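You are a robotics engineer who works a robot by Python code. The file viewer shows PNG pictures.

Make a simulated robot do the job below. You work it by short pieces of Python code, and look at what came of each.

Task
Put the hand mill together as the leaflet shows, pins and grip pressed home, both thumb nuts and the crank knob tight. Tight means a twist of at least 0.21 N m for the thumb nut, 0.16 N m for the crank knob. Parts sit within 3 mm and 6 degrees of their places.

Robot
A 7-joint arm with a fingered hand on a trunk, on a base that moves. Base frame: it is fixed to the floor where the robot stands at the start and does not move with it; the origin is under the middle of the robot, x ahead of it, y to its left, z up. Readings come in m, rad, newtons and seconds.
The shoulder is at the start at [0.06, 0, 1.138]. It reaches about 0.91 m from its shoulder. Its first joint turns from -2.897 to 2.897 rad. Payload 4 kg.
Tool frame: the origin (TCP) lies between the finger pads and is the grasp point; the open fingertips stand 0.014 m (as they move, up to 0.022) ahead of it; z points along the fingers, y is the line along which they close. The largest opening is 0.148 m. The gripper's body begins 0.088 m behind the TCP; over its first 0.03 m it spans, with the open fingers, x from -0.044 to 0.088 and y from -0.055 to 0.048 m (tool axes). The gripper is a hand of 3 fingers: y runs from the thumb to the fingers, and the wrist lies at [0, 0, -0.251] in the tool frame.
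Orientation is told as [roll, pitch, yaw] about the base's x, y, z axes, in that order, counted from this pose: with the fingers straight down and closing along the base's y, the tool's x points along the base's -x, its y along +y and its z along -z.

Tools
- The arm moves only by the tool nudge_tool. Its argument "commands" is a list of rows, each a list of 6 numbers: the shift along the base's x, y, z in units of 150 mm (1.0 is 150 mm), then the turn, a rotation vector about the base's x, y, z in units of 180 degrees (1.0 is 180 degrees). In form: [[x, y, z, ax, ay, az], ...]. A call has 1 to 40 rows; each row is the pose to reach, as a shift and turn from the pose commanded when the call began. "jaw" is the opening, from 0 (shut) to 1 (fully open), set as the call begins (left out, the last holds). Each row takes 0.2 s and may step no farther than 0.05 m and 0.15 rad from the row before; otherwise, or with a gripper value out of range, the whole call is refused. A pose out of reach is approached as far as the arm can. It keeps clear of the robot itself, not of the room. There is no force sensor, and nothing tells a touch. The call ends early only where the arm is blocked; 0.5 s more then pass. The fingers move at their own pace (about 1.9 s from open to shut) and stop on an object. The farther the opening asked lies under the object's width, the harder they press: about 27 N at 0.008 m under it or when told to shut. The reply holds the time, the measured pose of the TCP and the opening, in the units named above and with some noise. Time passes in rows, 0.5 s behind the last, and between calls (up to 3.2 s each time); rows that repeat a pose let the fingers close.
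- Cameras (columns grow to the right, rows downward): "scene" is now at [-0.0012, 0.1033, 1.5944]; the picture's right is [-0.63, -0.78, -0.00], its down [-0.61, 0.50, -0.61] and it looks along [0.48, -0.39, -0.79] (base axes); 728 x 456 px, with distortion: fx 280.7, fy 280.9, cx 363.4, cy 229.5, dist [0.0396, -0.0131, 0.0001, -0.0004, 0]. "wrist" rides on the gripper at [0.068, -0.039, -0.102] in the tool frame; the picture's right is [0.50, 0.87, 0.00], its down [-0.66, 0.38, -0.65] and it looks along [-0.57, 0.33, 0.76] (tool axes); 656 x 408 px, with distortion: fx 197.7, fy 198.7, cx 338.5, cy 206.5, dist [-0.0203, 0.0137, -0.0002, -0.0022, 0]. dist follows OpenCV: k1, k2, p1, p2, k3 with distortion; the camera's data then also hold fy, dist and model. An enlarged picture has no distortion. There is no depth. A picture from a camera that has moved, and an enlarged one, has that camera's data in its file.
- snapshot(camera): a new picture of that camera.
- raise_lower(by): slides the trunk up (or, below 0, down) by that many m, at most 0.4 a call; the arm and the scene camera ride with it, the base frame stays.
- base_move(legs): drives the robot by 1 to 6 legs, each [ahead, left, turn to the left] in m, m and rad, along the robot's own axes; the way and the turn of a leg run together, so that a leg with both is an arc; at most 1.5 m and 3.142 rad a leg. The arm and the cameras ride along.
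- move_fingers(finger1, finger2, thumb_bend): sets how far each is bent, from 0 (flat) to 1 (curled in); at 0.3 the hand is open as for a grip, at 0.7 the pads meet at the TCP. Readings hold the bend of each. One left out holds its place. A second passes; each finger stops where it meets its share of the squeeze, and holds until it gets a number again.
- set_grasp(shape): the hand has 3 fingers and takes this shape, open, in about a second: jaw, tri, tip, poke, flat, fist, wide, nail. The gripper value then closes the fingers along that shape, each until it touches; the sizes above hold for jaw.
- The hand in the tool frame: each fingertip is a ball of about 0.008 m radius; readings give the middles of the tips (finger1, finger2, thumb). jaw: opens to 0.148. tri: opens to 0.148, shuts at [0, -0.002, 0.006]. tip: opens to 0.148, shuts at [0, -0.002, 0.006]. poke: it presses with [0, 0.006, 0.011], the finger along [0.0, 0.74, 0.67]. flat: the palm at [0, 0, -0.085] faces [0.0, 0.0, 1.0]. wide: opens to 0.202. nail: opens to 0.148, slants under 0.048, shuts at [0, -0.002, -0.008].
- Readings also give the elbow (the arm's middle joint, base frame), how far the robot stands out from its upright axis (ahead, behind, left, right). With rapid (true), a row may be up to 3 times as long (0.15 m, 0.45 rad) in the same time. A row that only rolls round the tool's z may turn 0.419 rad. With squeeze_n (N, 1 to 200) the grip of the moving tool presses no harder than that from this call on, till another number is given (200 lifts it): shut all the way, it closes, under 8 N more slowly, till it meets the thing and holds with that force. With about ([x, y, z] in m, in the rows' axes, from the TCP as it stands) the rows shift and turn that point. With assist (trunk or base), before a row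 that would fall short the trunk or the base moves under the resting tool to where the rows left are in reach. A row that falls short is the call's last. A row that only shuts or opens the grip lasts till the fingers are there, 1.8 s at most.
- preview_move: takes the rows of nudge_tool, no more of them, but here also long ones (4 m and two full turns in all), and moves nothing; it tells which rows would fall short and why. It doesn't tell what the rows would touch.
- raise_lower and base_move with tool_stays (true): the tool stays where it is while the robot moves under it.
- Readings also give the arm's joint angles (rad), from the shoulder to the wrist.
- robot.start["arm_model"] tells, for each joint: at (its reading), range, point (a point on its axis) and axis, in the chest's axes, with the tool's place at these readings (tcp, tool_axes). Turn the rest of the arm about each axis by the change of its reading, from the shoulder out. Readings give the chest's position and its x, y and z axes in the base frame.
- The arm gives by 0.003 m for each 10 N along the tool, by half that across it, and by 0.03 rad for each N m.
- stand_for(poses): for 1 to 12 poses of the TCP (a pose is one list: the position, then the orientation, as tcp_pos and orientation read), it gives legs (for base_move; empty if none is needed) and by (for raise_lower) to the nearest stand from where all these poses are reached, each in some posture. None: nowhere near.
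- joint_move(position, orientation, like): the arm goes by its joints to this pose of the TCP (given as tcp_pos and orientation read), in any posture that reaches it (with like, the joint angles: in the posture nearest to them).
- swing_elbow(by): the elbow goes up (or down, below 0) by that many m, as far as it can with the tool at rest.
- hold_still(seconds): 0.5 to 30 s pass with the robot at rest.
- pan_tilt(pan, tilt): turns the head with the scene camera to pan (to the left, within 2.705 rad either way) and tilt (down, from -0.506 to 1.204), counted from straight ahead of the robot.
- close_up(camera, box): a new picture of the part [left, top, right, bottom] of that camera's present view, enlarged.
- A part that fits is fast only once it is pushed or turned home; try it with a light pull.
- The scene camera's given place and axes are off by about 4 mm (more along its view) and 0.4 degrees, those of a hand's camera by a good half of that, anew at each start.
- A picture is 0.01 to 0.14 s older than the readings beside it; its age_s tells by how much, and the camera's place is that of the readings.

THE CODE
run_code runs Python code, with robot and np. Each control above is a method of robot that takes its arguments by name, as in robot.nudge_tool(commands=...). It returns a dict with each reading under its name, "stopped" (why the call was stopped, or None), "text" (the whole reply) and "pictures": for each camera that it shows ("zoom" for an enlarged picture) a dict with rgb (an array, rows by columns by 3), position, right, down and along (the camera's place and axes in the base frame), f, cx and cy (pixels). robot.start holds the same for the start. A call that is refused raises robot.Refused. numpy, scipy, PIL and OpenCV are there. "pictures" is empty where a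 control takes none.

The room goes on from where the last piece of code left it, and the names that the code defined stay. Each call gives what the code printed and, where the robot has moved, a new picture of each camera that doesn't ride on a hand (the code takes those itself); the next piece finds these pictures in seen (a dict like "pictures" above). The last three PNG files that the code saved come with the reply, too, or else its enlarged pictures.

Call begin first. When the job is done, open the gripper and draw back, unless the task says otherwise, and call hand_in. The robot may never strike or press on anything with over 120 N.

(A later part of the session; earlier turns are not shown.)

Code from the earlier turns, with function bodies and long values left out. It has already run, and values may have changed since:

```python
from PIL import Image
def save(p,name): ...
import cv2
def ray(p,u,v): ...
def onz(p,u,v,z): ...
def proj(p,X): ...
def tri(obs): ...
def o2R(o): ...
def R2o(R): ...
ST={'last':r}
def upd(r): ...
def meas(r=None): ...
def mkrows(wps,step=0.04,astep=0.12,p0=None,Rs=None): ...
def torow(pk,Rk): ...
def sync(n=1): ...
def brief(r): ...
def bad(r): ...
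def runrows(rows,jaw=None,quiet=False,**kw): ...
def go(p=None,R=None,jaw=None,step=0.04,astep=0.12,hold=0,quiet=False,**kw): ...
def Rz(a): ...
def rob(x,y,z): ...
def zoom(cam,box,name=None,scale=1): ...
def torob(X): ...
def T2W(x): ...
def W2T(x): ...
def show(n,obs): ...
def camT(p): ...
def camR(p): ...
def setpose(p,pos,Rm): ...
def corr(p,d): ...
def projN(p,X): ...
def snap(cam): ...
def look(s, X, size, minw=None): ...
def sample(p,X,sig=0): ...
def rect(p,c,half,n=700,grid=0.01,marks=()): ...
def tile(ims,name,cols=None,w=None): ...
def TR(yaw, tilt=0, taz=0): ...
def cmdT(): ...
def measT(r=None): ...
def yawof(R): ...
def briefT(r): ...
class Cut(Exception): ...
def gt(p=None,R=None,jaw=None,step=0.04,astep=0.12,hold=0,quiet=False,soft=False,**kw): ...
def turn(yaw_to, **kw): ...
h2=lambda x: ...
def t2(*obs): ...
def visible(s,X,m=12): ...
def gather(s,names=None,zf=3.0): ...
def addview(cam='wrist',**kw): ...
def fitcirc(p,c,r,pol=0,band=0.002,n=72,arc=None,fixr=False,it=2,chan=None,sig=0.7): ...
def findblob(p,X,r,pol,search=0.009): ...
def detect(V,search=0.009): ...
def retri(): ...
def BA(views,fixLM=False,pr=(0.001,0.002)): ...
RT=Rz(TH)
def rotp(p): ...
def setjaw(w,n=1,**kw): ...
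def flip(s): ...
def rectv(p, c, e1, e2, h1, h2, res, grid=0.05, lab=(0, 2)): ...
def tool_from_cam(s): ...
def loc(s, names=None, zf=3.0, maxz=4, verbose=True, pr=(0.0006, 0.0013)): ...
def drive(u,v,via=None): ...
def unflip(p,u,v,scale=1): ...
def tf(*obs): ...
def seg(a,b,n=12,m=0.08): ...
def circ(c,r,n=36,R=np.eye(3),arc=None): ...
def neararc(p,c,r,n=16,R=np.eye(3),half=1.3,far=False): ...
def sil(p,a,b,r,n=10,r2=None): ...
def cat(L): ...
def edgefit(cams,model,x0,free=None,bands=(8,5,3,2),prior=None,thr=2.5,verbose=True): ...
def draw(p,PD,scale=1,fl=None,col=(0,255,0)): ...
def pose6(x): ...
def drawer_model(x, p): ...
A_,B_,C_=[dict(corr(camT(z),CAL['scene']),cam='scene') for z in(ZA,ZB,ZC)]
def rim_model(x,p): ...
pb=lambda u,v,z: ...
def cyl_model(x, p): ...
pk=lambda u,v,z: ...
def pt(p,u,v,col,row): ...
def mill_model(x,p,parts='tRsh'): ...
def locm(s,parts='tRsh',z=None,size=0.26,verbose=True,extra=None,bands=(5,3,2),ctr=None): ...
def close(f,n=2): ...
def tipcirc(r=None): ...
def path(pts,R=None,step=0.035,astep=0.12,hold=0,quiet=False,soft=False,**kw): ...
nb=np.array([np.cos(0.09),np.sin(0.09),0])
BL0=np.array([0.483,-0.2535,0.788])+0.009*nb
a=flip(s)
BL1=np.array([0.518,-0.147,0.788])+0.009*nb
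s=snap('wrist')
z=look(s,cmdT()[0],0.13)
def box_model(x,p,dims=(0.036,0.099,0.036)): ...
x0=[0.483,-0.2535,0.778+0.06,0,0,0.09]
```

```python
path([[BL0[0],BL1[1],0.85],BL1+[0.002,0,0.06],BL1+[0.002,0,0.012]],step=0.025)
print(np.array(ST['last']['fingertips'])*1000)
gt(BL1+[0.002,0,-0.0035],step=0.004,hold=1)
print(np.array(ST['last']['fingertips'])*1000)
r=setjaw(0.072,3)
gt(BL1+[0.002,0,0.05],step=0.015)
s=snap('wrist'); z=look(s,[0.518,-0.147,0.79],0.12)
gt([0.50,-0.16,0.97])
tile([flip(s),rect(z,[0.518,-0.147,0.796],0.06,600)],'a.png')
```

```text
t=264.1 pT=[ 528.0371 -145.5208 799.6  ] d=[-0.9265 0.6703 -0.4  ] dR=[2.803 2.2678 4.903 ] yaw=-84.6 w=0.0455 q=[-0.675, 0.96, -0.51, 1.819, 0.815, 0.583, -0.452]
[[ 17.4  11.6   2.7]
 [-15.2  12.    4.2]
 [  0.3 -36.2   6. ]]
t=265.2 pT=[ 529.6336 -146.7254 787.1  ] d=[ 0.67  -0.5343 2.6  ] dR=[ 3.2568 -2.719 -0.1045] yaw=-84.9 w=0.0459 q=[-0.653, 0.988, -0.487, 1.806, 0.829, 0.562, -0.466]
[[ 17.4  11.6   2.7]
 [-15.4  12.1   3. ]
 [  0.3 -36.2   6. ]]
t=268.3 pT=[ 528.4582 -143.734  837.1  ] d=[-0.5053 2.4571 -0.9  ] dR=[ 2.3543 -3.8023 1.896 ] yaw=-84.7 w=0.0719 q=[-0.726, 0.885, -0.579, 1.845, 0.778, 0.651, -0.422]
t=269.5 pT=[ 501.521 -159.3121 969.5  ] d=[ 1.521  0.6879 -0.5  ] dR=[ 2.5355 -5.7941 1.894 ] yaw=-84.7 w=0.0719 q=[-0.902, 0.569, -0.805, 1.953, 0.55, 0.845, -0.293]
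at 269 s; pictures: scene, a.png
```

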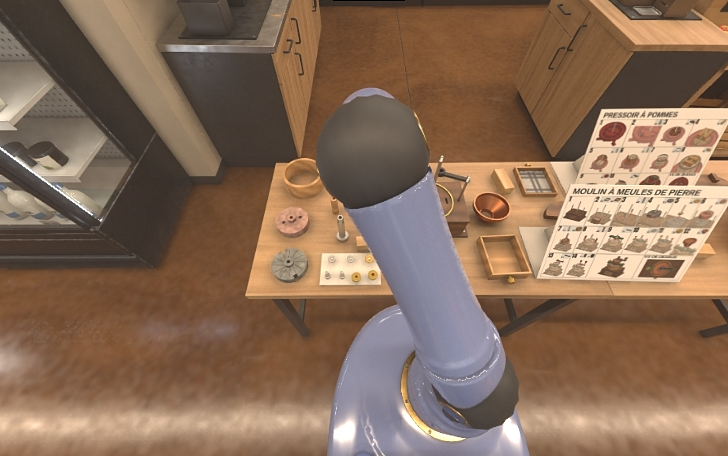

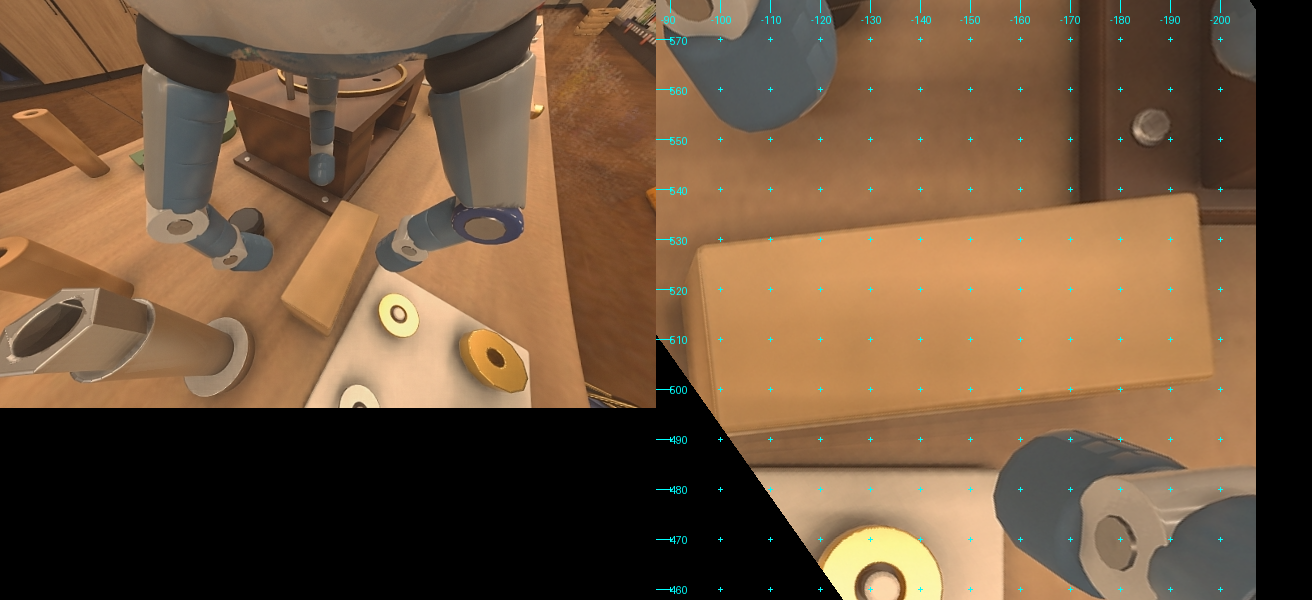

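```python
gt([0.48,-0.25,1.17],TR(-1.57),jaw=1.0)
r=upd(robot.raise_lower(by=0.013));sync()
drive(0.22,-0.46,via=[(0.03,-0.46)])
pv=robot.preview_move(commands=[torow(T2W([0.80,-0.77,1.15]),RT@TR(-1.57)),torow(T2W([0.80,-0.77,0.78]),RT@TR(-1.57))]);print(pv['text'])
```

```text
t=271.2 pT=[ 477.8959 -249.4961 1172.9  ] d=[-2.1041 0.5039 2.9  ] dR=[ 0.0007 -3.   -1.1  ] yaw=-90.0 w=0.1473 q=[-1.066, 0.176, -1.138, 1.747, 0.168, 1.321, -0.108]
robot [ 0.2111 -0.4625  1.1522] head -0.00216610642492715 None t=275.8 pT=[ 658.7367 -441.5923 1185.1  ] d=[0. 0. 0.] dR=[0. 0. 0.] yaw=-90.1 w=0.1473 q=[-1.054, 0.173, -1.121, 1.747, 0.161, 1.319, -0.101]
every row is in reach
fingertips at the last pose, as now bent (base frame): [[0.614, -0.905, 0.774], [0.574, -1.043, 0.774], [0.476, -0.94, 0.774]]
at 276 s; pictures: scene
```

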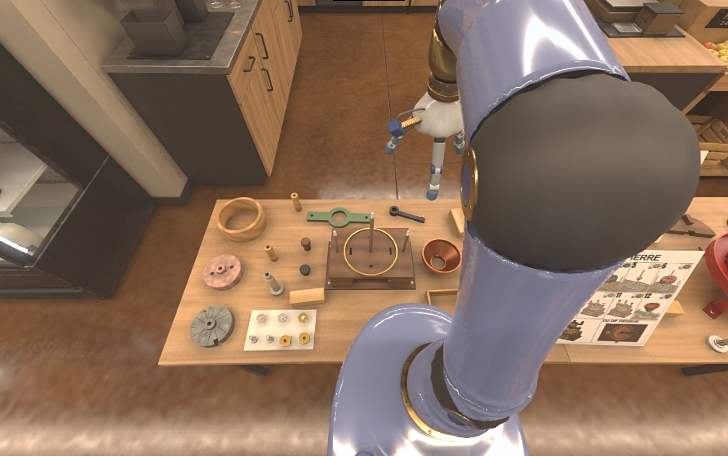

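```python
gt([0.78,-0.50,1.10],TR(-1.57)); gt([0.80,-0.48,0.98],hold=1)
sA=snap('wrist'); crA=look(sA,[0.81,-0.45,0.77],0.12); svA=look(sA,[0.80,-0.77,0.78],0.18)
gt([0.78,-0.68,1.0],TR(-2.09)); gt([0.78,-0.72,0.95],hold=1); print(W2T(ST['last']['elbow']))
sB=snap('wrist'); svB=look(sB,[0.80,-0.77,0.78],0.2)
tile([flip(sA),flip(sB),flip(crA),flip(svB)],'a.png',cols=2)
tile([rect(p,[0.805,-0.77,0.782],0.10,700) for p in(svB,C_)],'b.png')
```

```text
t=277.0 pT=[ 778.7935 -500.936 1095.9  ] d=[-1.2065 -0.936 -4.1  ] dR=[ 0.005 4.  -4.1 ] yaw=-90.2 w=0.1473 q=[-0.496, 0.661, -0.899, 1.433, 0.522, 1.302, -0.44]
t=279.0 pT=[ 799.0214 -483.0265 979.1  ] d=[-0.9786 -3.0265 -0.9  ] dR=[-1.0018 -0.9982 -5.0995] yaw=-90.2 w=0.1473 q=[-0.464, 0.841, -0.791, 1.497, 0.648, 1.075, -0.473]
t=280.7 pT=[ 779.544 -683.8989 1001.7  ] d=[-0.456 -3.8989 1.7  ] dR=[2.1064 5.7064 0.897 ] yaw=-119.7 w=0.1473 q=[-0.093, 0.923, -0.897, 1.333, 0.724, 1.227, -0.333]
t=281.7 pT=[ 780.498 -723.2779 949.  ] d=[ 0.498 -3.2779 -1.  ] dR=[3.7176 2.4859 2.904 ] yaw=-119.6 w=0.1473 q=[0.014, 1.045, -0.859, 1.269, 0.789, 1.175, -0.401]
[ 0.5747 -0.4936  1.3034]
at 282 s; pictures: scene, a.png, b.png
```

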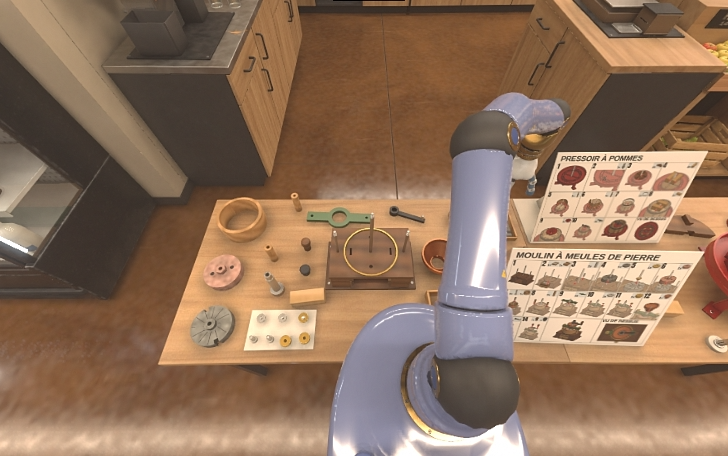

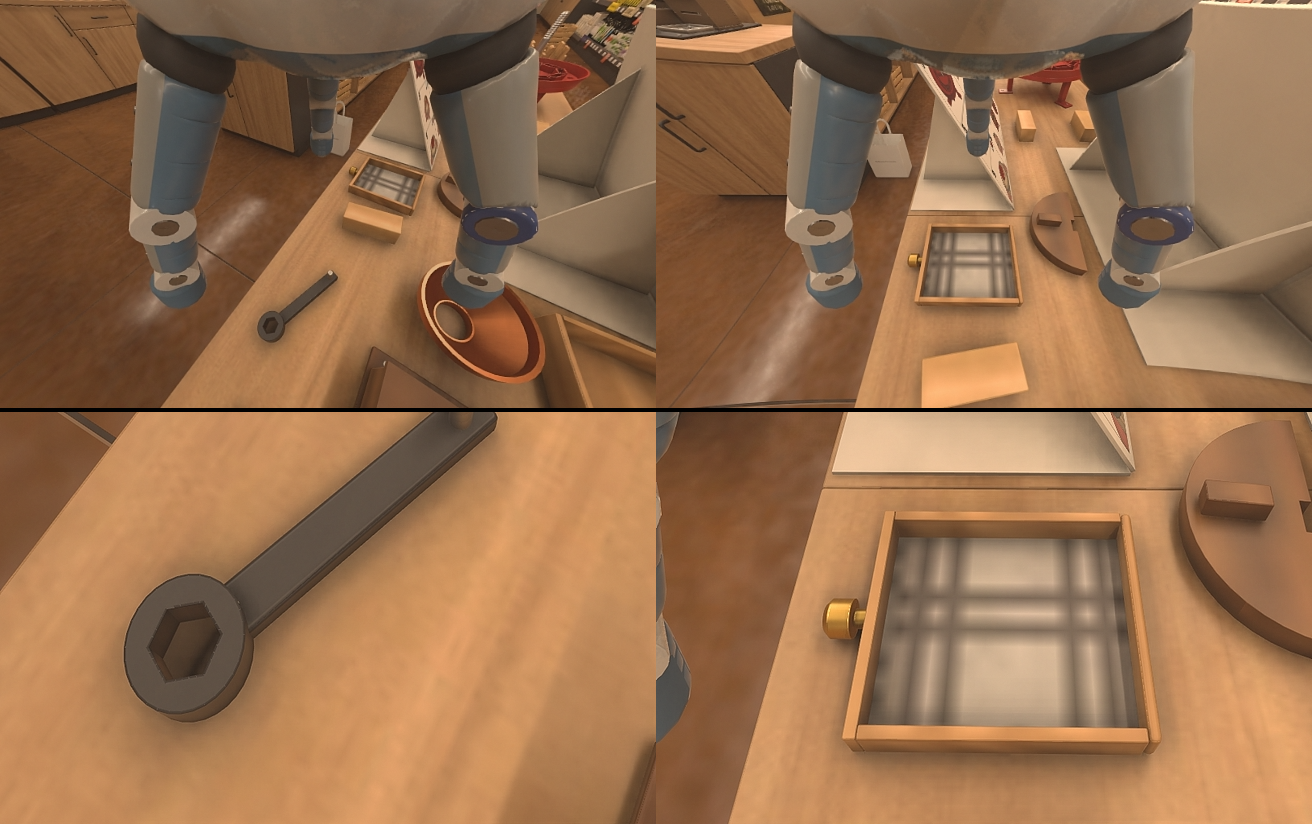

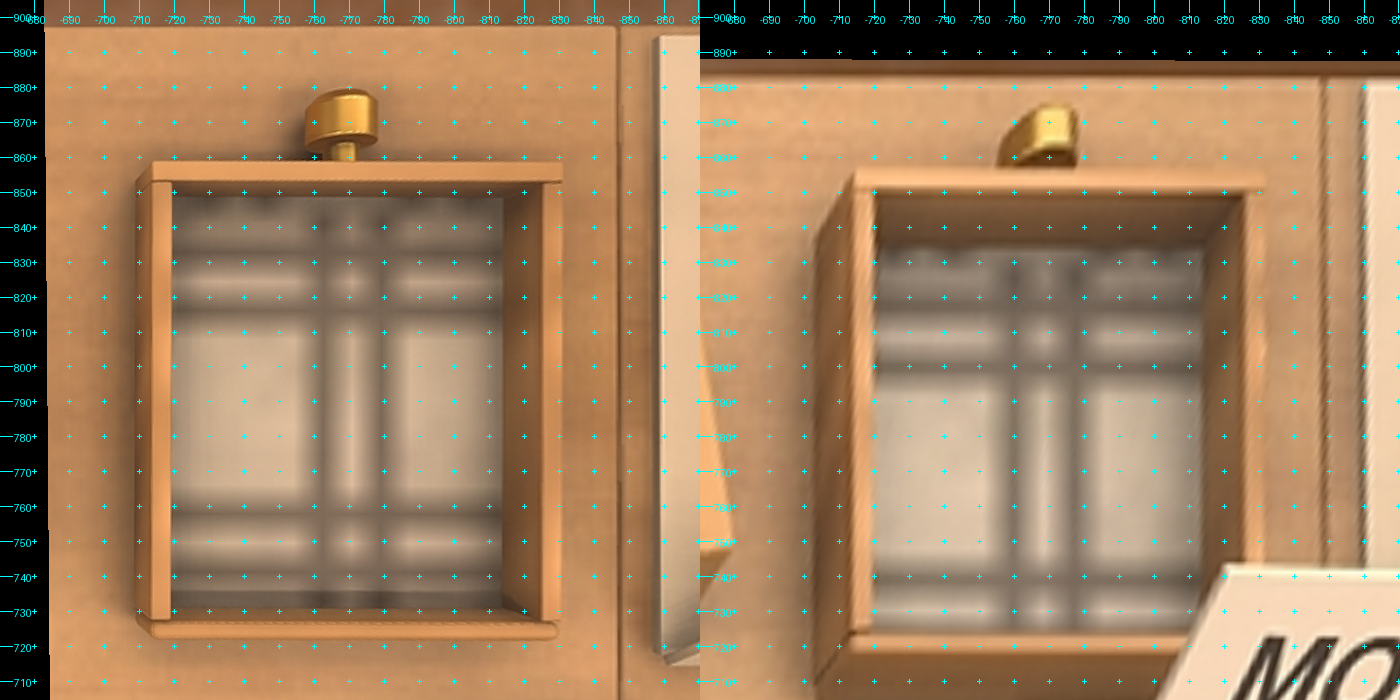

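```python
tips=[(0.7908+0.044,-0.772+0.076,0.008),(0.7908+0.044,-0.772-0.076,0.008),(0.7908-0.088,-0.772,0.008)]
tile([rect(sB,[0.76,-0.76,0.796],0.14,700,0.02,tips),rect(sB,[0.76,-0.76,0.775],0.14,700,0.02,tips)],'a.png')
r=upd(robot.set_grasp(shape='wide')); print(r['grip_width'],r['fingertips'])
for j in(0.85,0.8,0.75):
    r=upd(robot.nudge_tool(commands=[[0]*6]*2,jaw=j)); print(j,r['grip_width'],r['fingertips'])
```

```text
0.2018 [[0.0948, 0.0544, -0.0113], [-0.0949, 0.0548, -0.0115], [0.0, -0.1085, -0.0124]]
0.85 0.1721 [[0.0824, 0.0466, -0.0015], [-0.0809, 0.0465, -0.0011], [0.0002, -0.0934, 0.0]]
0.8 0.1583 [[0.0759, 0.0443, 0.0016], [-0.076, 0.0426, 0.0025], [0.0002, -0.0875, 0.0016]]
0.75 0.1509 [[0.0714, 0.0422, 0.0049], [-0.0717, 0.0417, 0.0049], [-0.0004, -0.0844, 0.005]]
at 286 s; pictures: scene, a.png
```

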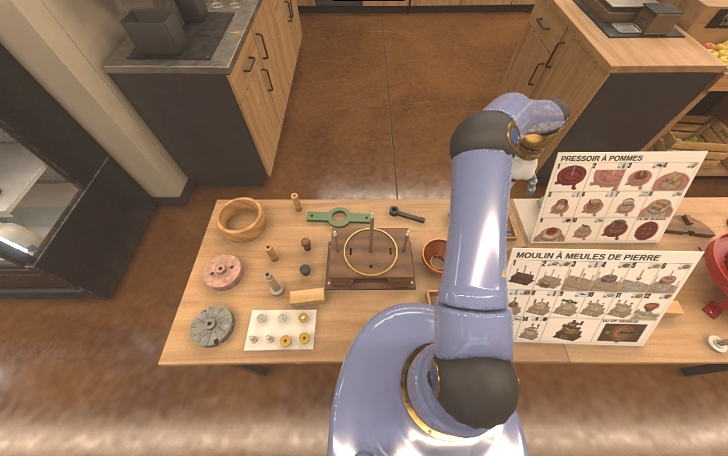

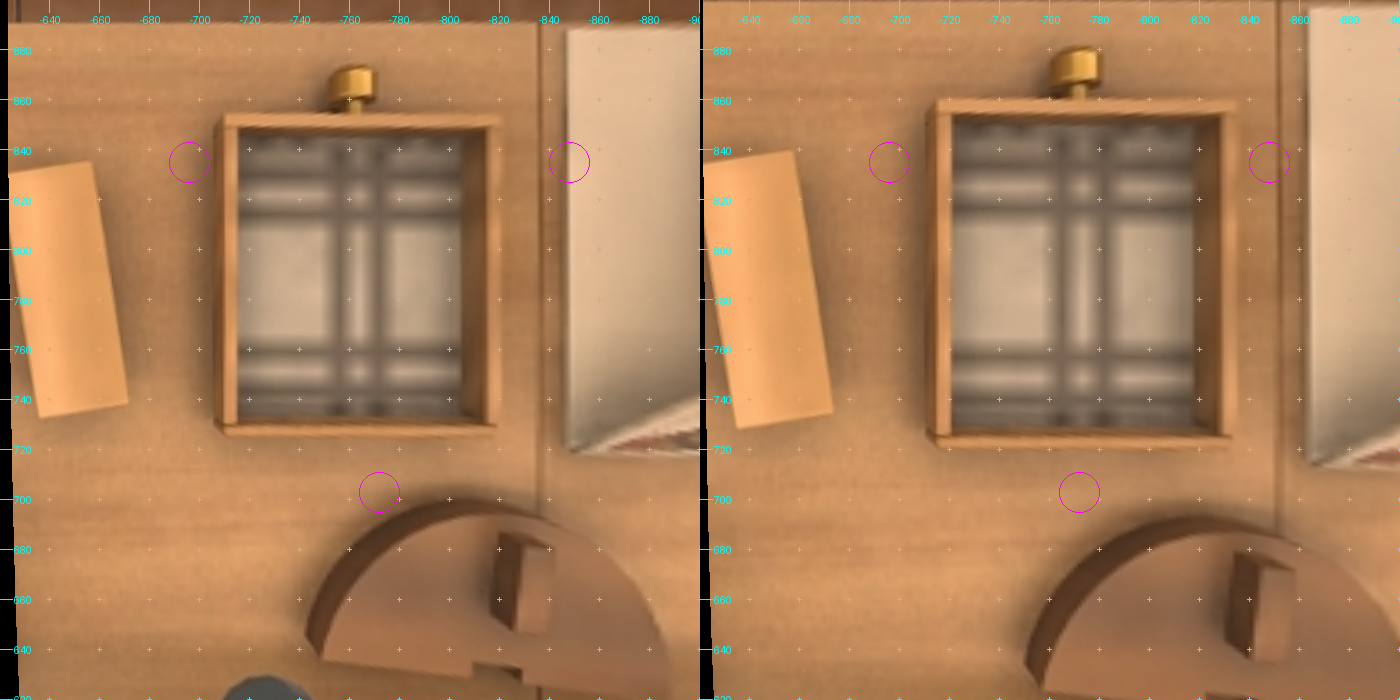

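```python
gt([0.7908,-0.772,0.93],TR(-1.5708),jaw=0.78); gt([0.7908,-0.772,0.815],step=0.025,hold=1)
s=snap('wrist'); pt_,Rt_=tool_from_cam(s); print(pt_,np.degrees(yawof(Rt_)))
def tipmarks(s):
    p,R=tool_from_cam(s); return [(*(p+R@np.array(t))[:2],0.008) for t in ST['last']['fingertips']]
tile([flip(s),rect(s,[0.79,-0.772,0.780],0.10,700,0.01,tipmarks(s))],'a.png')
```

```text
t=287.7 pT=[ 791.5469 -772.7541 931.  ] d=[ 0.7469 -0.7541 1.  ] dR=[ 5.001 -2.9983 0.6925] yaw=-90.0 w=0.1557 q=[0.202, 1.119, -0.728, 1.061, 0.705, 1.189, -0.881]
t=289.1 pT=[ 789.6086 -772.1684 815.4  ] d=[-1.1914 -0.1684 0.4  ] dR=[ 3.9931 -6.0046 -2.312 ] yaw=-90.1 w=0.1557 q=[0.232, 1.306, -0.663, 1.04, 0.777, 1.023, -0.906]
[ 0.7901 -0.7717  0.8145] -90.13941031038807
at 289 s; pictures: scene, a.png
```

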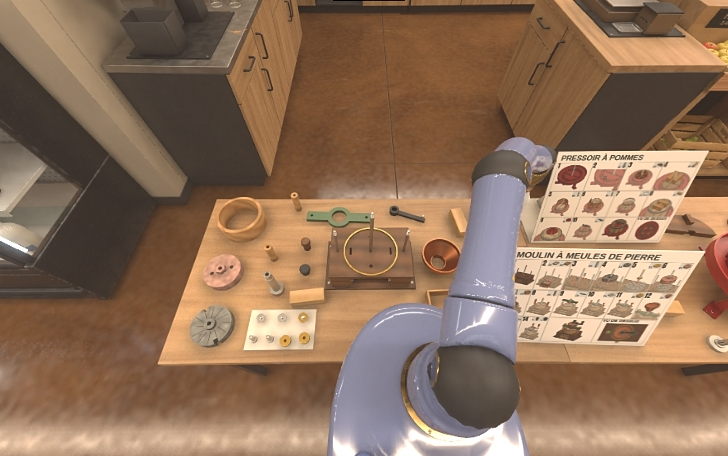

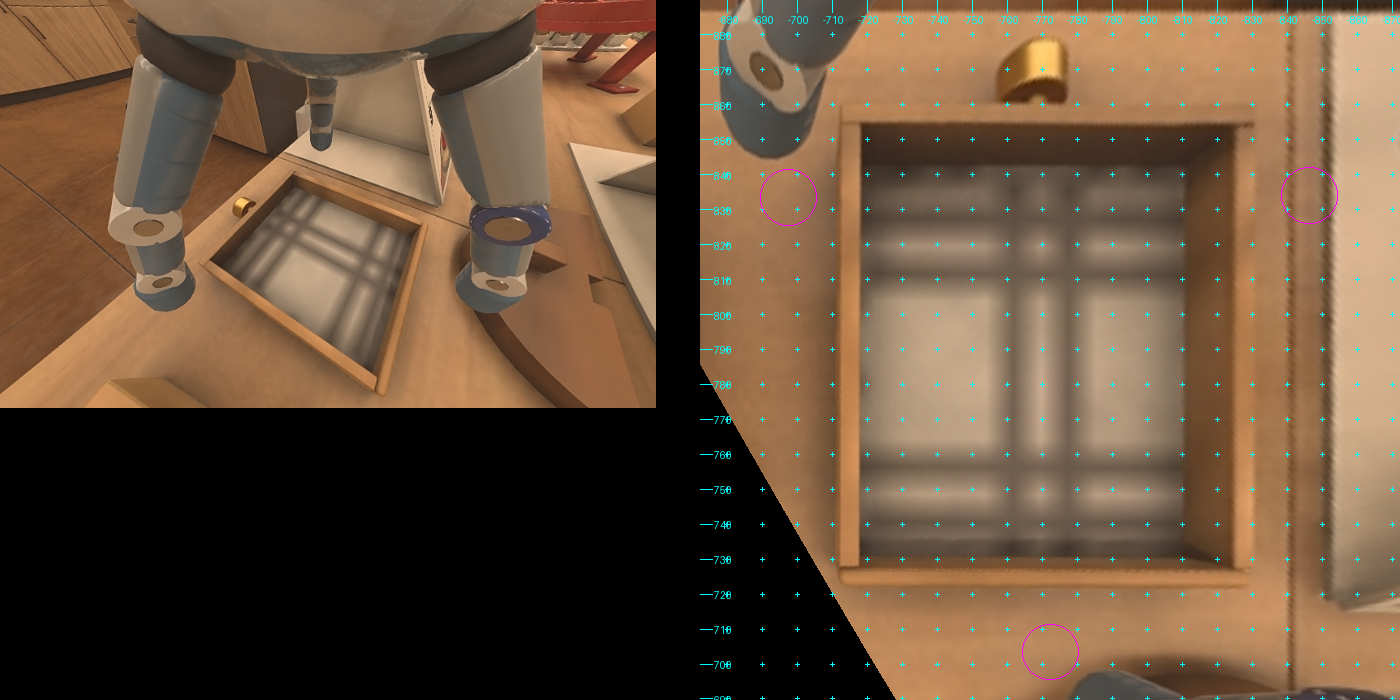

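```python
gt([0.7912,-0.7712,0.778],step=0.01,hold=1)
r=close(12,3)
gt([0.7912,-0.7712,0.81],step=0.008); print(np.array(ST['last']['fingertips'])*1000)
s=snap('wrist'); pt_,Rt_=tool_from_cam(s)
tile([flip(s),rect(s,[0.79,-0.772,pt_[2]+0.0035],0.10,700,0.01,tipmarks(s))],'a.png')
```

```text
t=290.3 pT=[ 789.5919 -771.0284 779.3  ] d=[-1.6081 0.1716 1.3  ] dR=[ 3.9954 -4.0046 -2.308 ] yaw=-90.1 w=0.1557 q=[0.251, 1.379, -0.637, 0.991, 0.782, 0.983, -0.894]
closed w 0.1343 [[ 63.8  34.9   5.6]
 [-64.9  36.3   7.4]
 [  0.6 -73.6   7.2]]
t=293.3 pT=[ 790.8318 -772.44  810.6  ] d=[-0.3682 -1.24  0.6  ] dR=[ 2.9991 -6.0005 -0.309 ] yaw=-90.0 w=0.1334 q=[0.239, 1.312, -0.648, 1.026, 0.759, 1.016, -0.892]
[[ 64.   35.9   6.4]
 [-64.9  36.3   7.4]
 [  0.6 -73.6   7.2]]
at 293 s; pictures: scene, a.png
```

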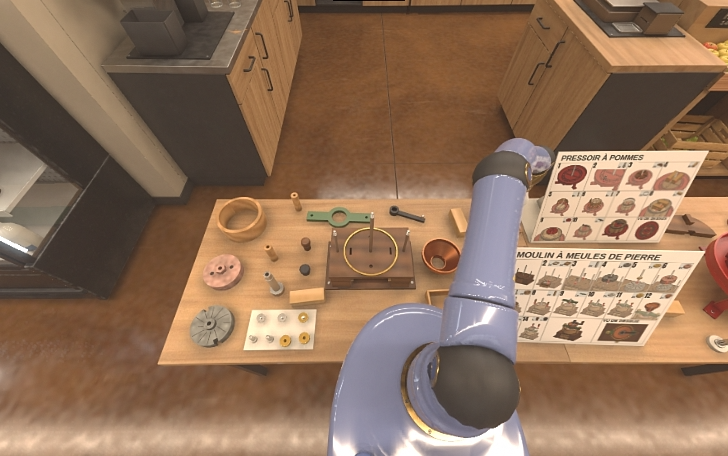

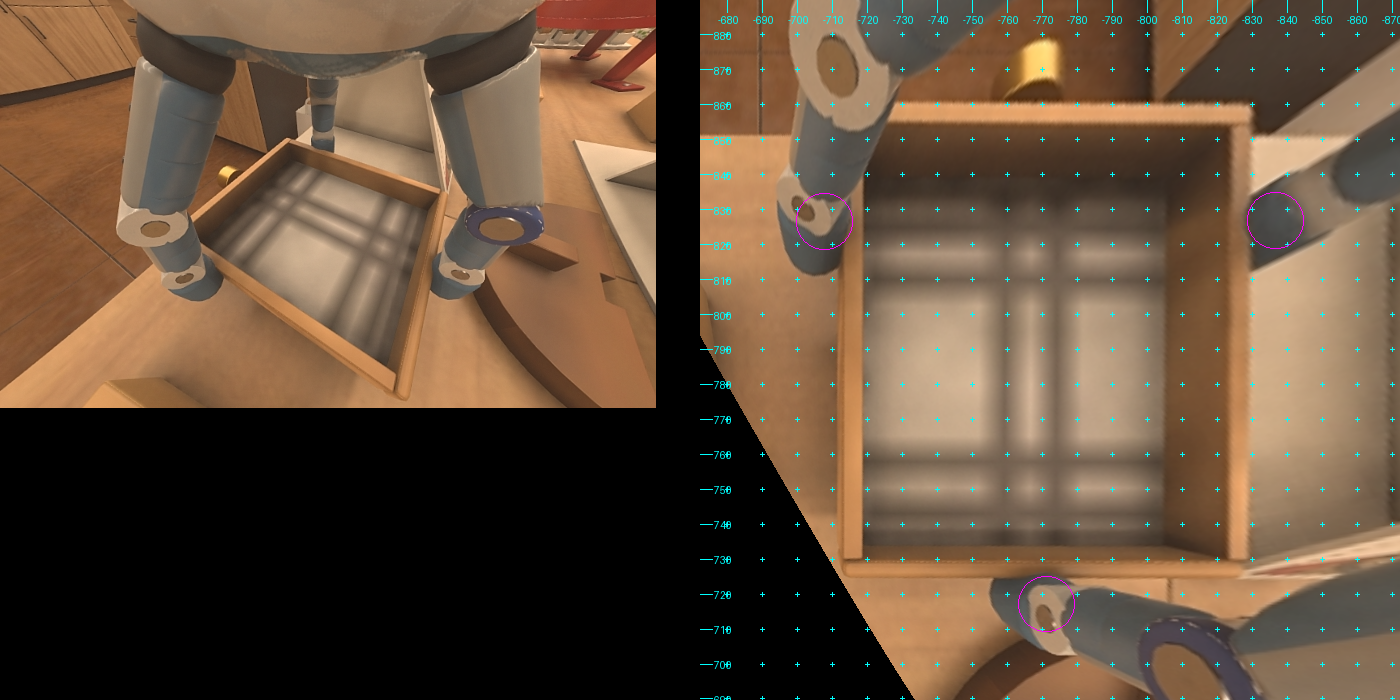

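```python
path([[0.79,-0.76,0.87],[0.785,-0.70,0.93],[0.78,-0.56,1.0],[0.72,-0.52,1.13],[0.66,-0.50,1.14]],step=0.025)
drive(0.02,-0.27,via=[(0.02,-0.46)])
print(np.array(ST['last']['fingertips'])*1000)
gt([0.44,-0.334,1.10])
for y in(-2.4,-3.2,-4.0,-4.7124): gt(R=TR(y),astep=0.1,quiet=True)
print(briefT(ST['last']))
gt([0.437,-0.334,0.83],step=0.025,hold=1)
s=snap('wrist'); pt_,Rt_=tool_from_cam(s); print(pt_)
tile([flip(s),rect(s,[0.44,-0.334,pt_[2]+0.0035],0.10,700,0.01,tipmarks(s))],'a.png')
```

```text
t=298.4 pT=[ 658.925 -498.1571 1143.2  ] d=[-1.075  1.8429 3.2  ] dR=[-0.0033 -2.   -3.3  ] yaw=-90.2 w=0.133 q=[-0.901, 0.239, -1.145, 1.843, 0.234, 1.206, -0.316]
robot [ 0.0262 -0.2772  1.1522] head 1.792915305953713e-05 None t=301.7 pT=[ 473.2399 -313.0789 1143.6  ] d=[0. 0. 0.] dR=[0. 0. 0.] yaw=-90.1 w=0.1328 q=[-0.897, 0.244, -1.141, 1.84, 0.237, 1.211, -0.319]
[[ 64.   35.9   6.4]
 [-64.9  36.3   7.4]
 [ -0.3 -72.    7. ]]
t=302.6 pT=[ 439.01  -334.4039 1101.2  ] d=[-0.99  -0.4039 1.2  ] dR=[ 1.9954 -2.0046 -0.004 ] yaw=-90.1 w=0.1326 q=[-0.906, 0.171, -1.162, 2.032, 0.183, 1.049, -0.344]
t=311.3 pT=[ 440.4421 -335.7601 1099.8  ] d=[ 0.4421 -1.7601 -0.2  ] dR=[ 0.0122 -4.   6.1147] yaw=90.3 w=0.132 q=[-1.051, 0.852, -1.765, 2.033, 0.848, 1.403, 2.143]
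t=314.2 pT=[ 436.5359 -333.7648 826.4  ] d=[-0.4641 0.2352 -3.6  ] dR=[ 0.999 -1.001 -1.8858] yaw=89.9 w=0.132 q=[-0.74, 1.173, -1.068, 2.213, 1.517, 0.944, 1.791]
[ 0.434  -0.3349  0.8286]
at 314 s; pictures: scene, a.png
```

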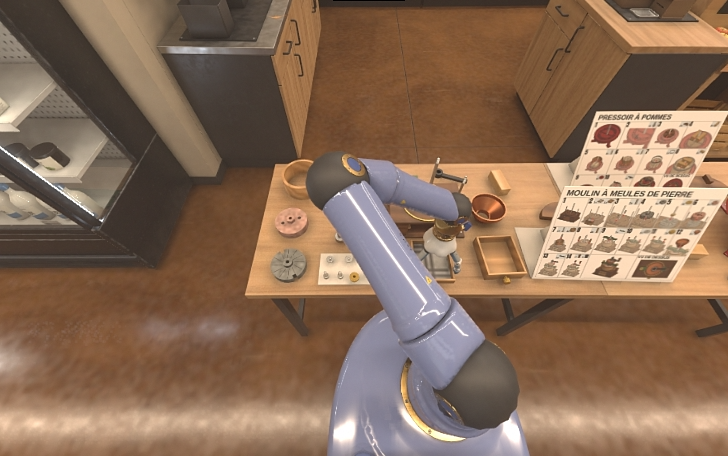

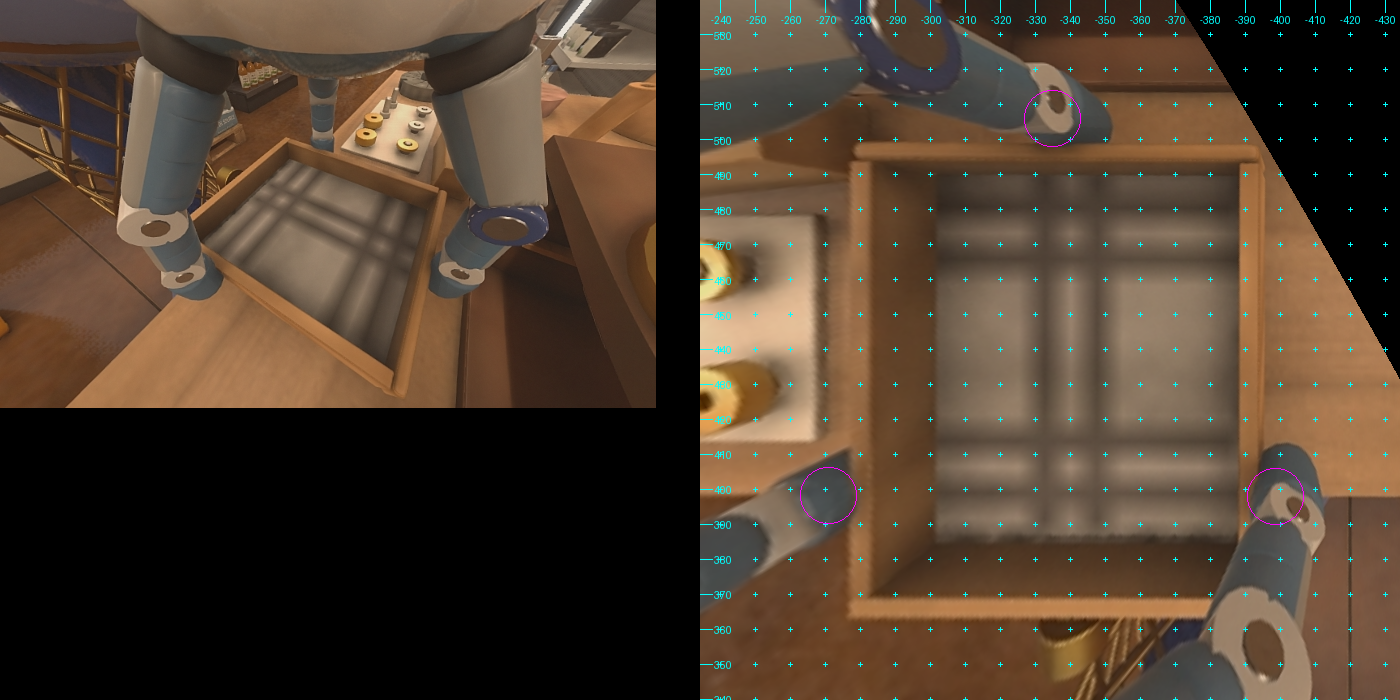

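```python
print('elbow',W2T(ST['last']['elbow']))
gt([0.443,-0.333,0.79],step=0.015); gt([0.443,-0.333,0.7775],step=0.004,hold=1)
r=upd(robot.nudge_tool(commands=[[0]*6]*3,jaw=0.76)); print(r['fingertips'])
gt([0.443,-0.333,0.83],step=0.015); gt([0.43,-0.333,0.93])
turn(-3.0); turn(-1.5708)
drive(-0.03,-0.30)
print('elbow',W2T(ST['last']['elbow']))
gt([0.39,-0.334,0.86],TR(-1.5708),hold=1)
s=locm(snap('wrist'),parts='tRsh'); pt_,Rt_=tool_from_cam(s); print(pt_)
z=look(s,[0.43,-0.334,0.78],0.22)
tile([flip(s),rect(z,[0.44,-0.334,0.7815],0.11,750,0.01,tipmarks(s))],'a.png')
```

```text
elbow [ 0.34   -0.0881  1.2674]
t=315.3 pT=[ 440.6563 -333.6167 790.8  ] d=[-2.3437 -0.6167 0.8  ] dR=[ 0.999 -1.001 -1.8858] yaw=89.9 w=0.132 q=[-0.691, 1.241, -0.979, 2.159, 1.6, 0.906, 1.766]
t=316.8 pT=[ 441.9866 -332.8165 779.1  ] d=[-1.0134 0.1835 1.6  ] dR=[-1.001 -0.999 -1.8848] yaw=89.9 w=0.1319 q=[-0.691, 1.269, -0.969, 2.142, 1.623, 0.908, 1.768]
[[0.0728, 0.0422, 0.0049], [-0.0733, 0.0418, 0.0047], [0.0, -0.0838, 0.0052]]
t=320.0 pT=[ 442.9623 -332.9514 830.1  ] d=[-0.0377 0.0486 0.1  ] dR=[ 0.9981 -2.001 -1.8863] yaw=89.9 w=0.15 q=[-0.742, 1.173, -1.075, 2.185, 1.496, 0.953, 1.824]
t=321.1 pT=[ 430.285 -333.3827 930.5  ] d=[ 0.285 -0.3827 0.5  ] dR=[ 0.9942 -4.0015 -2.8873] yaw=89.8 w=0.1501 q=[-0.883, 0.981, -1.335, 2.255, 1.211, 1.045, 1.939]
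robot [-0.027  -0.3013  1.152 ] head -0.0009021994869120031 None t=325.5 pT=[ 377.48 -358.506 929.5 ] d=[0. 0. 0.] dR=[0. 0. 0.] yaw=-89.8 w=0.1501 q=[-0.552, 0.548, -0.826, 2.253, 0.719, 0.618, -0.817]
elbow [ 0.2126 -0.2178  1.4266]
t=326.5 pT=[ 389.7086 -333.4333 862.6  ] d=[-0.2914 0.5667 2.6  ] dR=[-2.9983 -2.0025 1.703 ] yaw=-89.9 w=0.1501 q=[-0.433, 0.707, -0.597, 2.218, 0.913, 0.476, -0.901]
fit [-0.11 -0.56 -0.99 -0.65  2.05 -0.86] inl [0.39]
[ 0.389  -0.3327  0.8613]
at 326 s; pictures: scene, a.png
```

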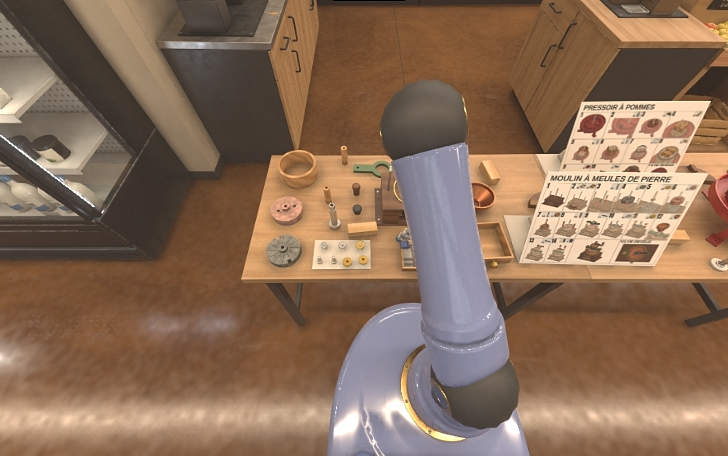

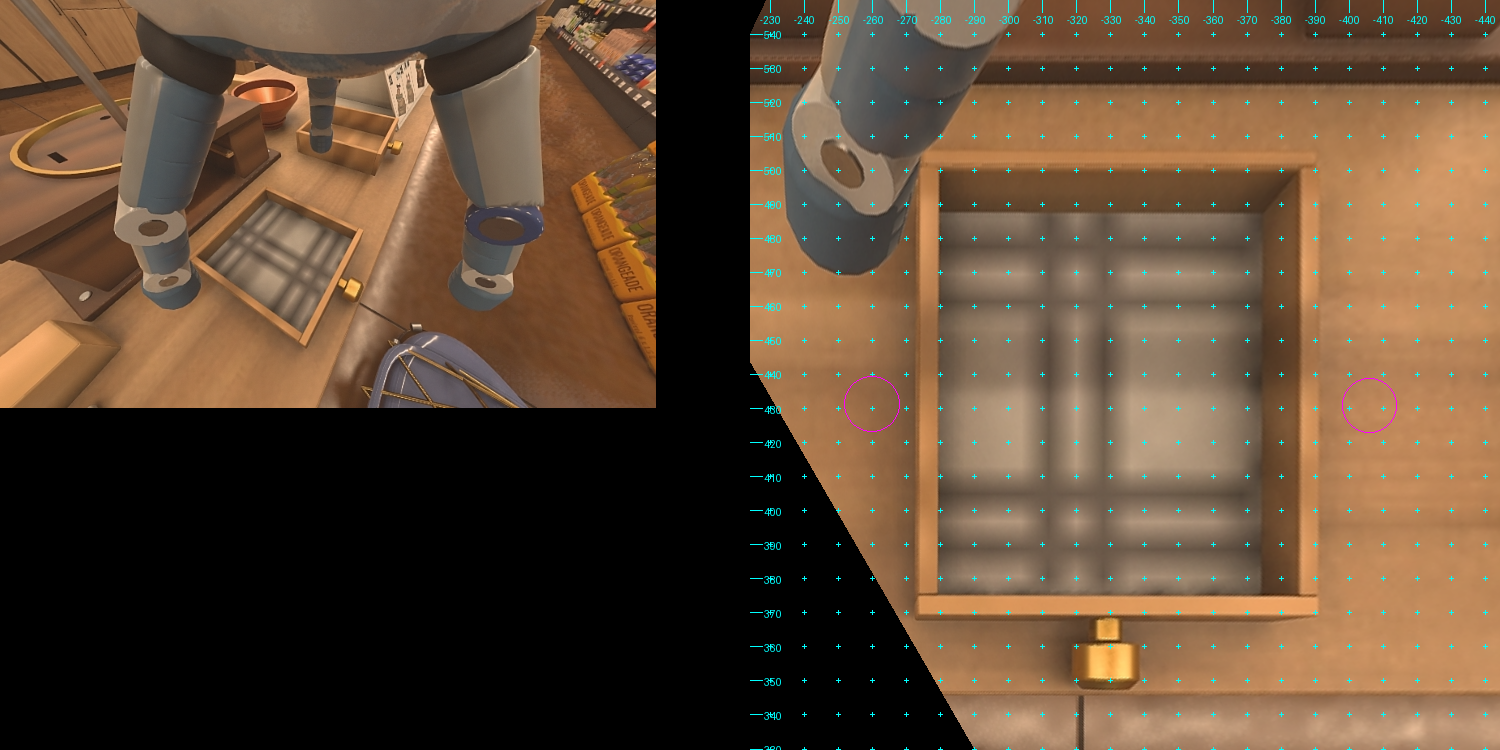

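```python
def fing(a=None,b=None,t=None):
    kw={k:float(v) for k,v in dict(finger1=a,finger2=b,thumb_bend=t).items() if v is not None}
    r=upd(robot.move_fingers(**kw)); print('bend',r['bend'],(np.array(r['fingertips'])*1000).round(1).tolist()); return r
fing(0.28,0.28,0.49)
gt([0.3735,-0.3325,0.80],step=0.02); gt([0.3735,-0.3325,0.7785],step=0.008,hold=1)
s=snap('wrist'); a=flip(s)
fing(0.42,0.42,0.62)
s=snap('wrist'); b=flip(s)
gt([0.3735,-0.3325,0.80],step=0.006); print(np.array(ST['last']['fingertips'])*1000)
s=snap('wrist'); pt_,Rt_=tool_from_cam(s)
tile([a,b,flip(s),rect(s,[0.43,-0.334,pt_[2]+0.003],0.10,600,0.01,tipmarks(s))],'a.png',cols=2)
```

```text
bend [0.28, 0.28, 0.33] [[72.8, 42.5, 4.0], [-73.3, 41.8, 4.7], [0.0, -66.6, 7.9]]
t=329.0 pT=[ 375.7083 -332.1647 799.8  ] d=[ 2.2083 0.3353 -0.2  ] dR=[-2.9966 -4.0025 1.706 ] yaw=-89.9 w=0.1062 q=[-0.246, 0.827, -0.365, 2.225, 1.15, 0.288, -1.143]
t=330.1 pT=[ 375.7656 -333.0849 778.9  ] d=[ 2.2656 -0.5849 0.4  ] dR=[-2.9966 -4.0025 1.706 ] yaw=-89.9 w=0.096 q=[-0.164, 0.878, -0.274, 2.199, 1.211, 0.222, -1.22]
bend [0.34, 0.33, 0.63] [[63.9, 36.7, 5.6], [-67.2, 39.7, 6.1], [-0.2, -19.7, 5.6]]
t=333.3 pT=[ 374.485 -331.8932 799.5  ] d=[ 0.985  0.6068 -0.5  ] dR=[-1.9983 -2.0017 1.702 ] yaw=-89.9 w=0.0697 q=[-0.23, 0.826, -0.346, 2.231, 1.148, 0.274, -1.147]
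[[ 63.9  36.7   5.6]
 [-67.1  38.    6.2]
 [ -0.2 -19.8   4.7]]
at 333 s; pictures: scene, a.png
```

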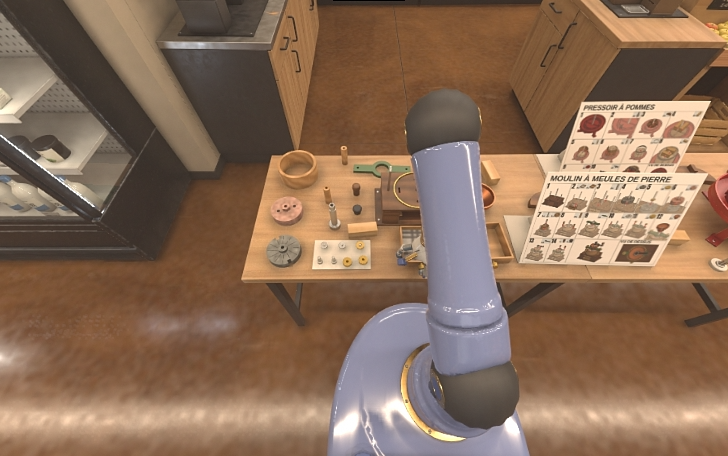

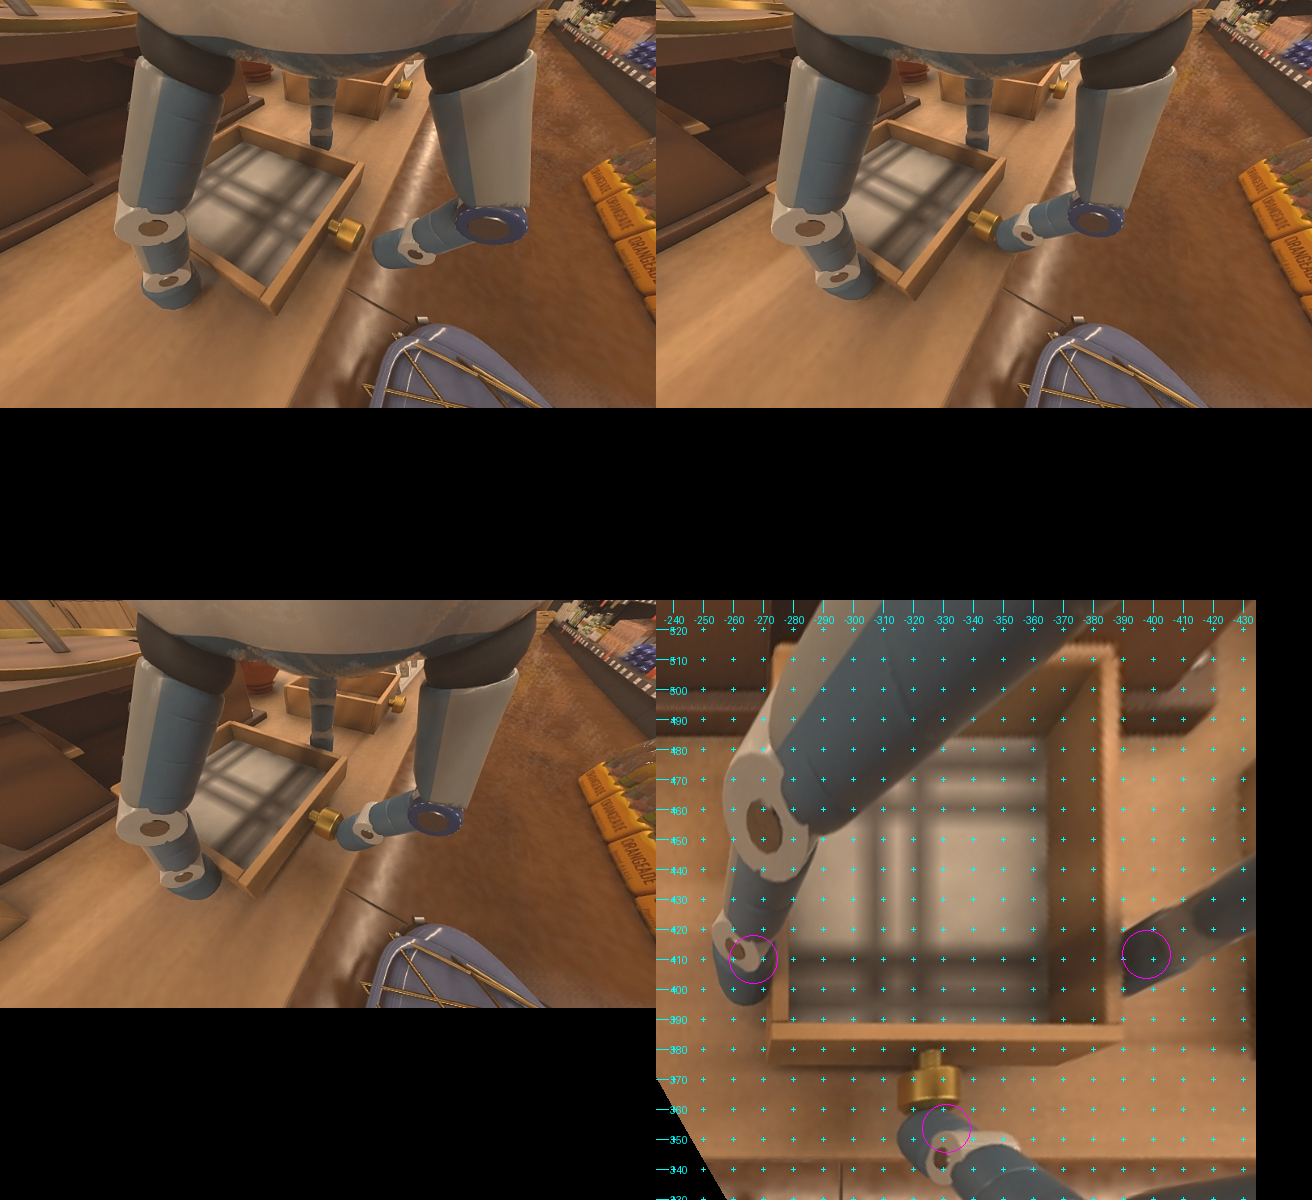

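```python
def masked(model,maskfn):
    return model
def drawer_model2(x,p):
    c,R=pose6(x);L,Wd,t,H=x[6:10];out=[]
    for a,b,k in((L/2,Wd/2,0),(L/2-t,Wd/2-t,1)):
        q=[c+R@np.array([sa*a,sb*b,0]) for sa,sb in((1,1),(1,-1),(-1,-1),(-1,1))]
        out+=[seg(q[i],q[(i+1)%4],16) for i in range(4)]
    cam=R.T@(p['position']-c)
    if cam[0]<-L/2: out.append(seg(c+R@[-L/2,Wd/2,-H],c+R@[-L/2,-Wd/2,-H],16))
    if cam[1]>Wd/2: out.append(seg(c+R@[-L/2,Wd/2,-H],c+R@[L/2,Wd/2,-H],16))
    return cat(out)
z=look(s,[0.43,-0.33,0.80],0.13)
x0=[0.452,-0.331,pt_[2]+0.000,0,0.035,0,0.136,0.117,0.0055,0.0215]
xs=edgefit([z],drawer_model2,x0,free=range(6),bands=(6,4,3,2),prior=[.01]*3+[.1]*3+[1]*4)
tile([draw(z,drawer_model2(xs,z),2)],'a.png')
```

```text
fit [ 451.88 -332.19  799.11  -22.23   20.34  -13.23  136.    117.      5.5    21.5 ] inl [0.54]
at 333 s; pictures: a.png
```

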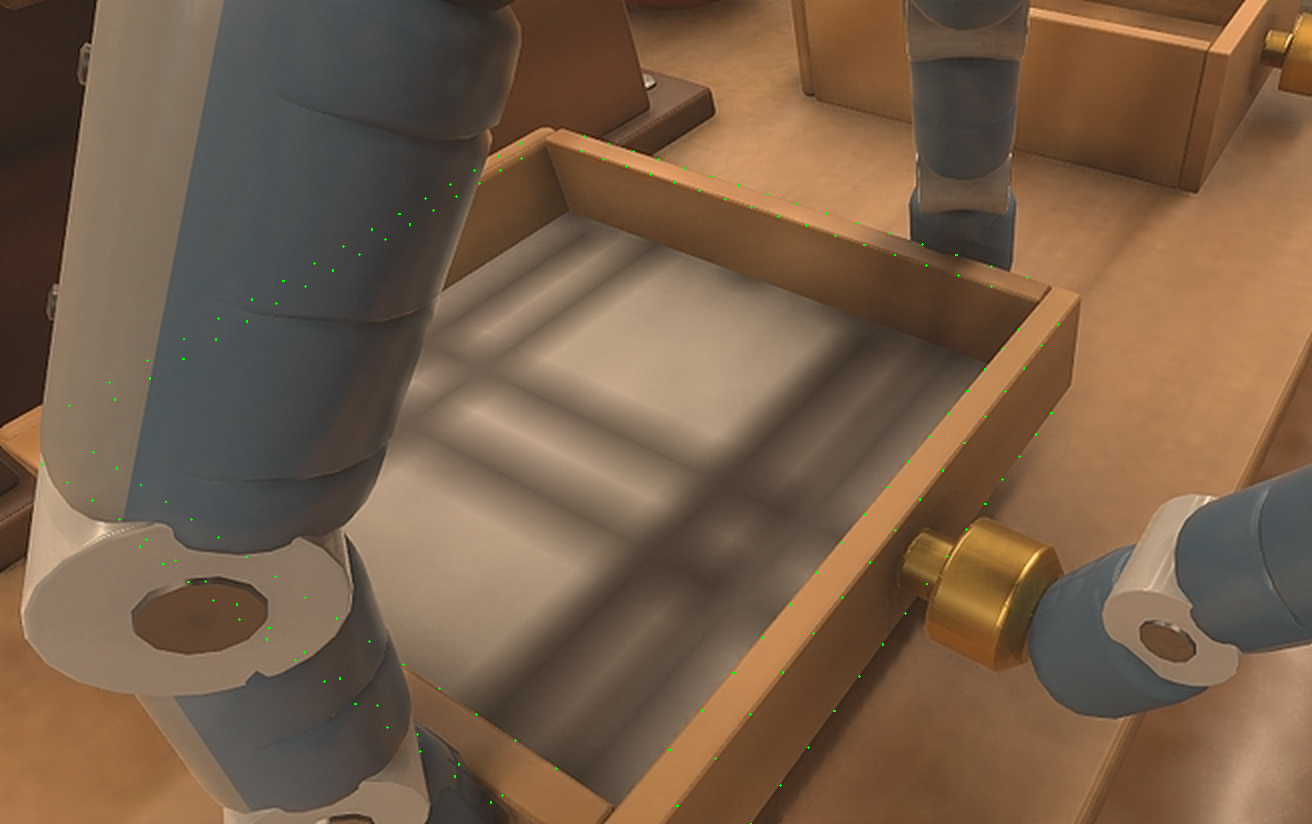

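```python
gt([0.3735,-0.3325,0.7785],step=0.005,hold=1,squeeze_n=18)
fing(0.45,0.45); fing(t=0.632)
s0=snap('wrist'); z0=look(s0,[0.45,-0.32,0.78],0.15); p0_,R0_=tool_from_cam(s0); print(p0_)
gt([0.3735,-0.3325,0.80],step=0.006,hold=1); print(np.array(ST['last']['fingertips'])*1000)
s1=snap('wrist'); p1_,R1_=tool_from_cam(s1); z1=look(s1,p1_+R1_@R0_.T@(np.array([0.45,-0.32,0.78])-p0_),0.15)
def anag(a,b):
    A=cv2.cvtColor(a['rgb'],cv2.COLOR_RGB2GRAY);B=cv2.cvtColor(b['rgb'],cv2.COLOR_RGB2GRAY)
    return Image.fromarray(np.dstack([A,B,B])[::-1,::-1])
print(z0['cx'],z1['cx'],z0['cy'],z1['cy'],z0['f'],z1['f'])
tile([anag(z0,z1)],'a.png',w=1312)
rect(z0,[0.45,-0.333,0.7805],0.085,850,0.01,tipmarks(s0)).save('b.png')
```

```text
t=334.8 pT=[ 373.3837 -330.962  778.5  ] d=[-0.1163 1.538  0.  ] dR=[-1.9889 -6.0037 3.706 ] yaw=-89.8 w=0.0727 q=[-0.171, 0.876, -0.281, 2.21, 1.258, 0.223, -1.264]
bend [0.35, 0.33, 0.62] [[64.3, 34.4, 6.0], [-67.6, 35.6, 5.9], [0.3, -22.3, 6.6]]
bend [0.35, 0.33, 0.63] [[63.1, 35.1, 7.1], [-67.6, 35.6, 5.9], [-0.6, -21.7, 5.6]]
[ 0.3729 -0.3323  0.7774]
t=337.8 pT=[ 373.648 -332.2388 799.7  ] d=[ 0.148  0.2612 -0.3  ] dR=[-1.9983 -2.0017 1.702 ] yaw=-89.9 w=0.0698 q=[-0.251, 0.827, -0.372, 2.231, 1.168, 0.293, -1.162]
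[[ 63.1  35.1   7.1]
 [-67.6  35.6   5.9]
 [ -0.6 -21.7   5.6]]
141.4 141.4 168.7 168.7 388.2 388.2
at 338 s; pictures: scene, a.png, b.png
```

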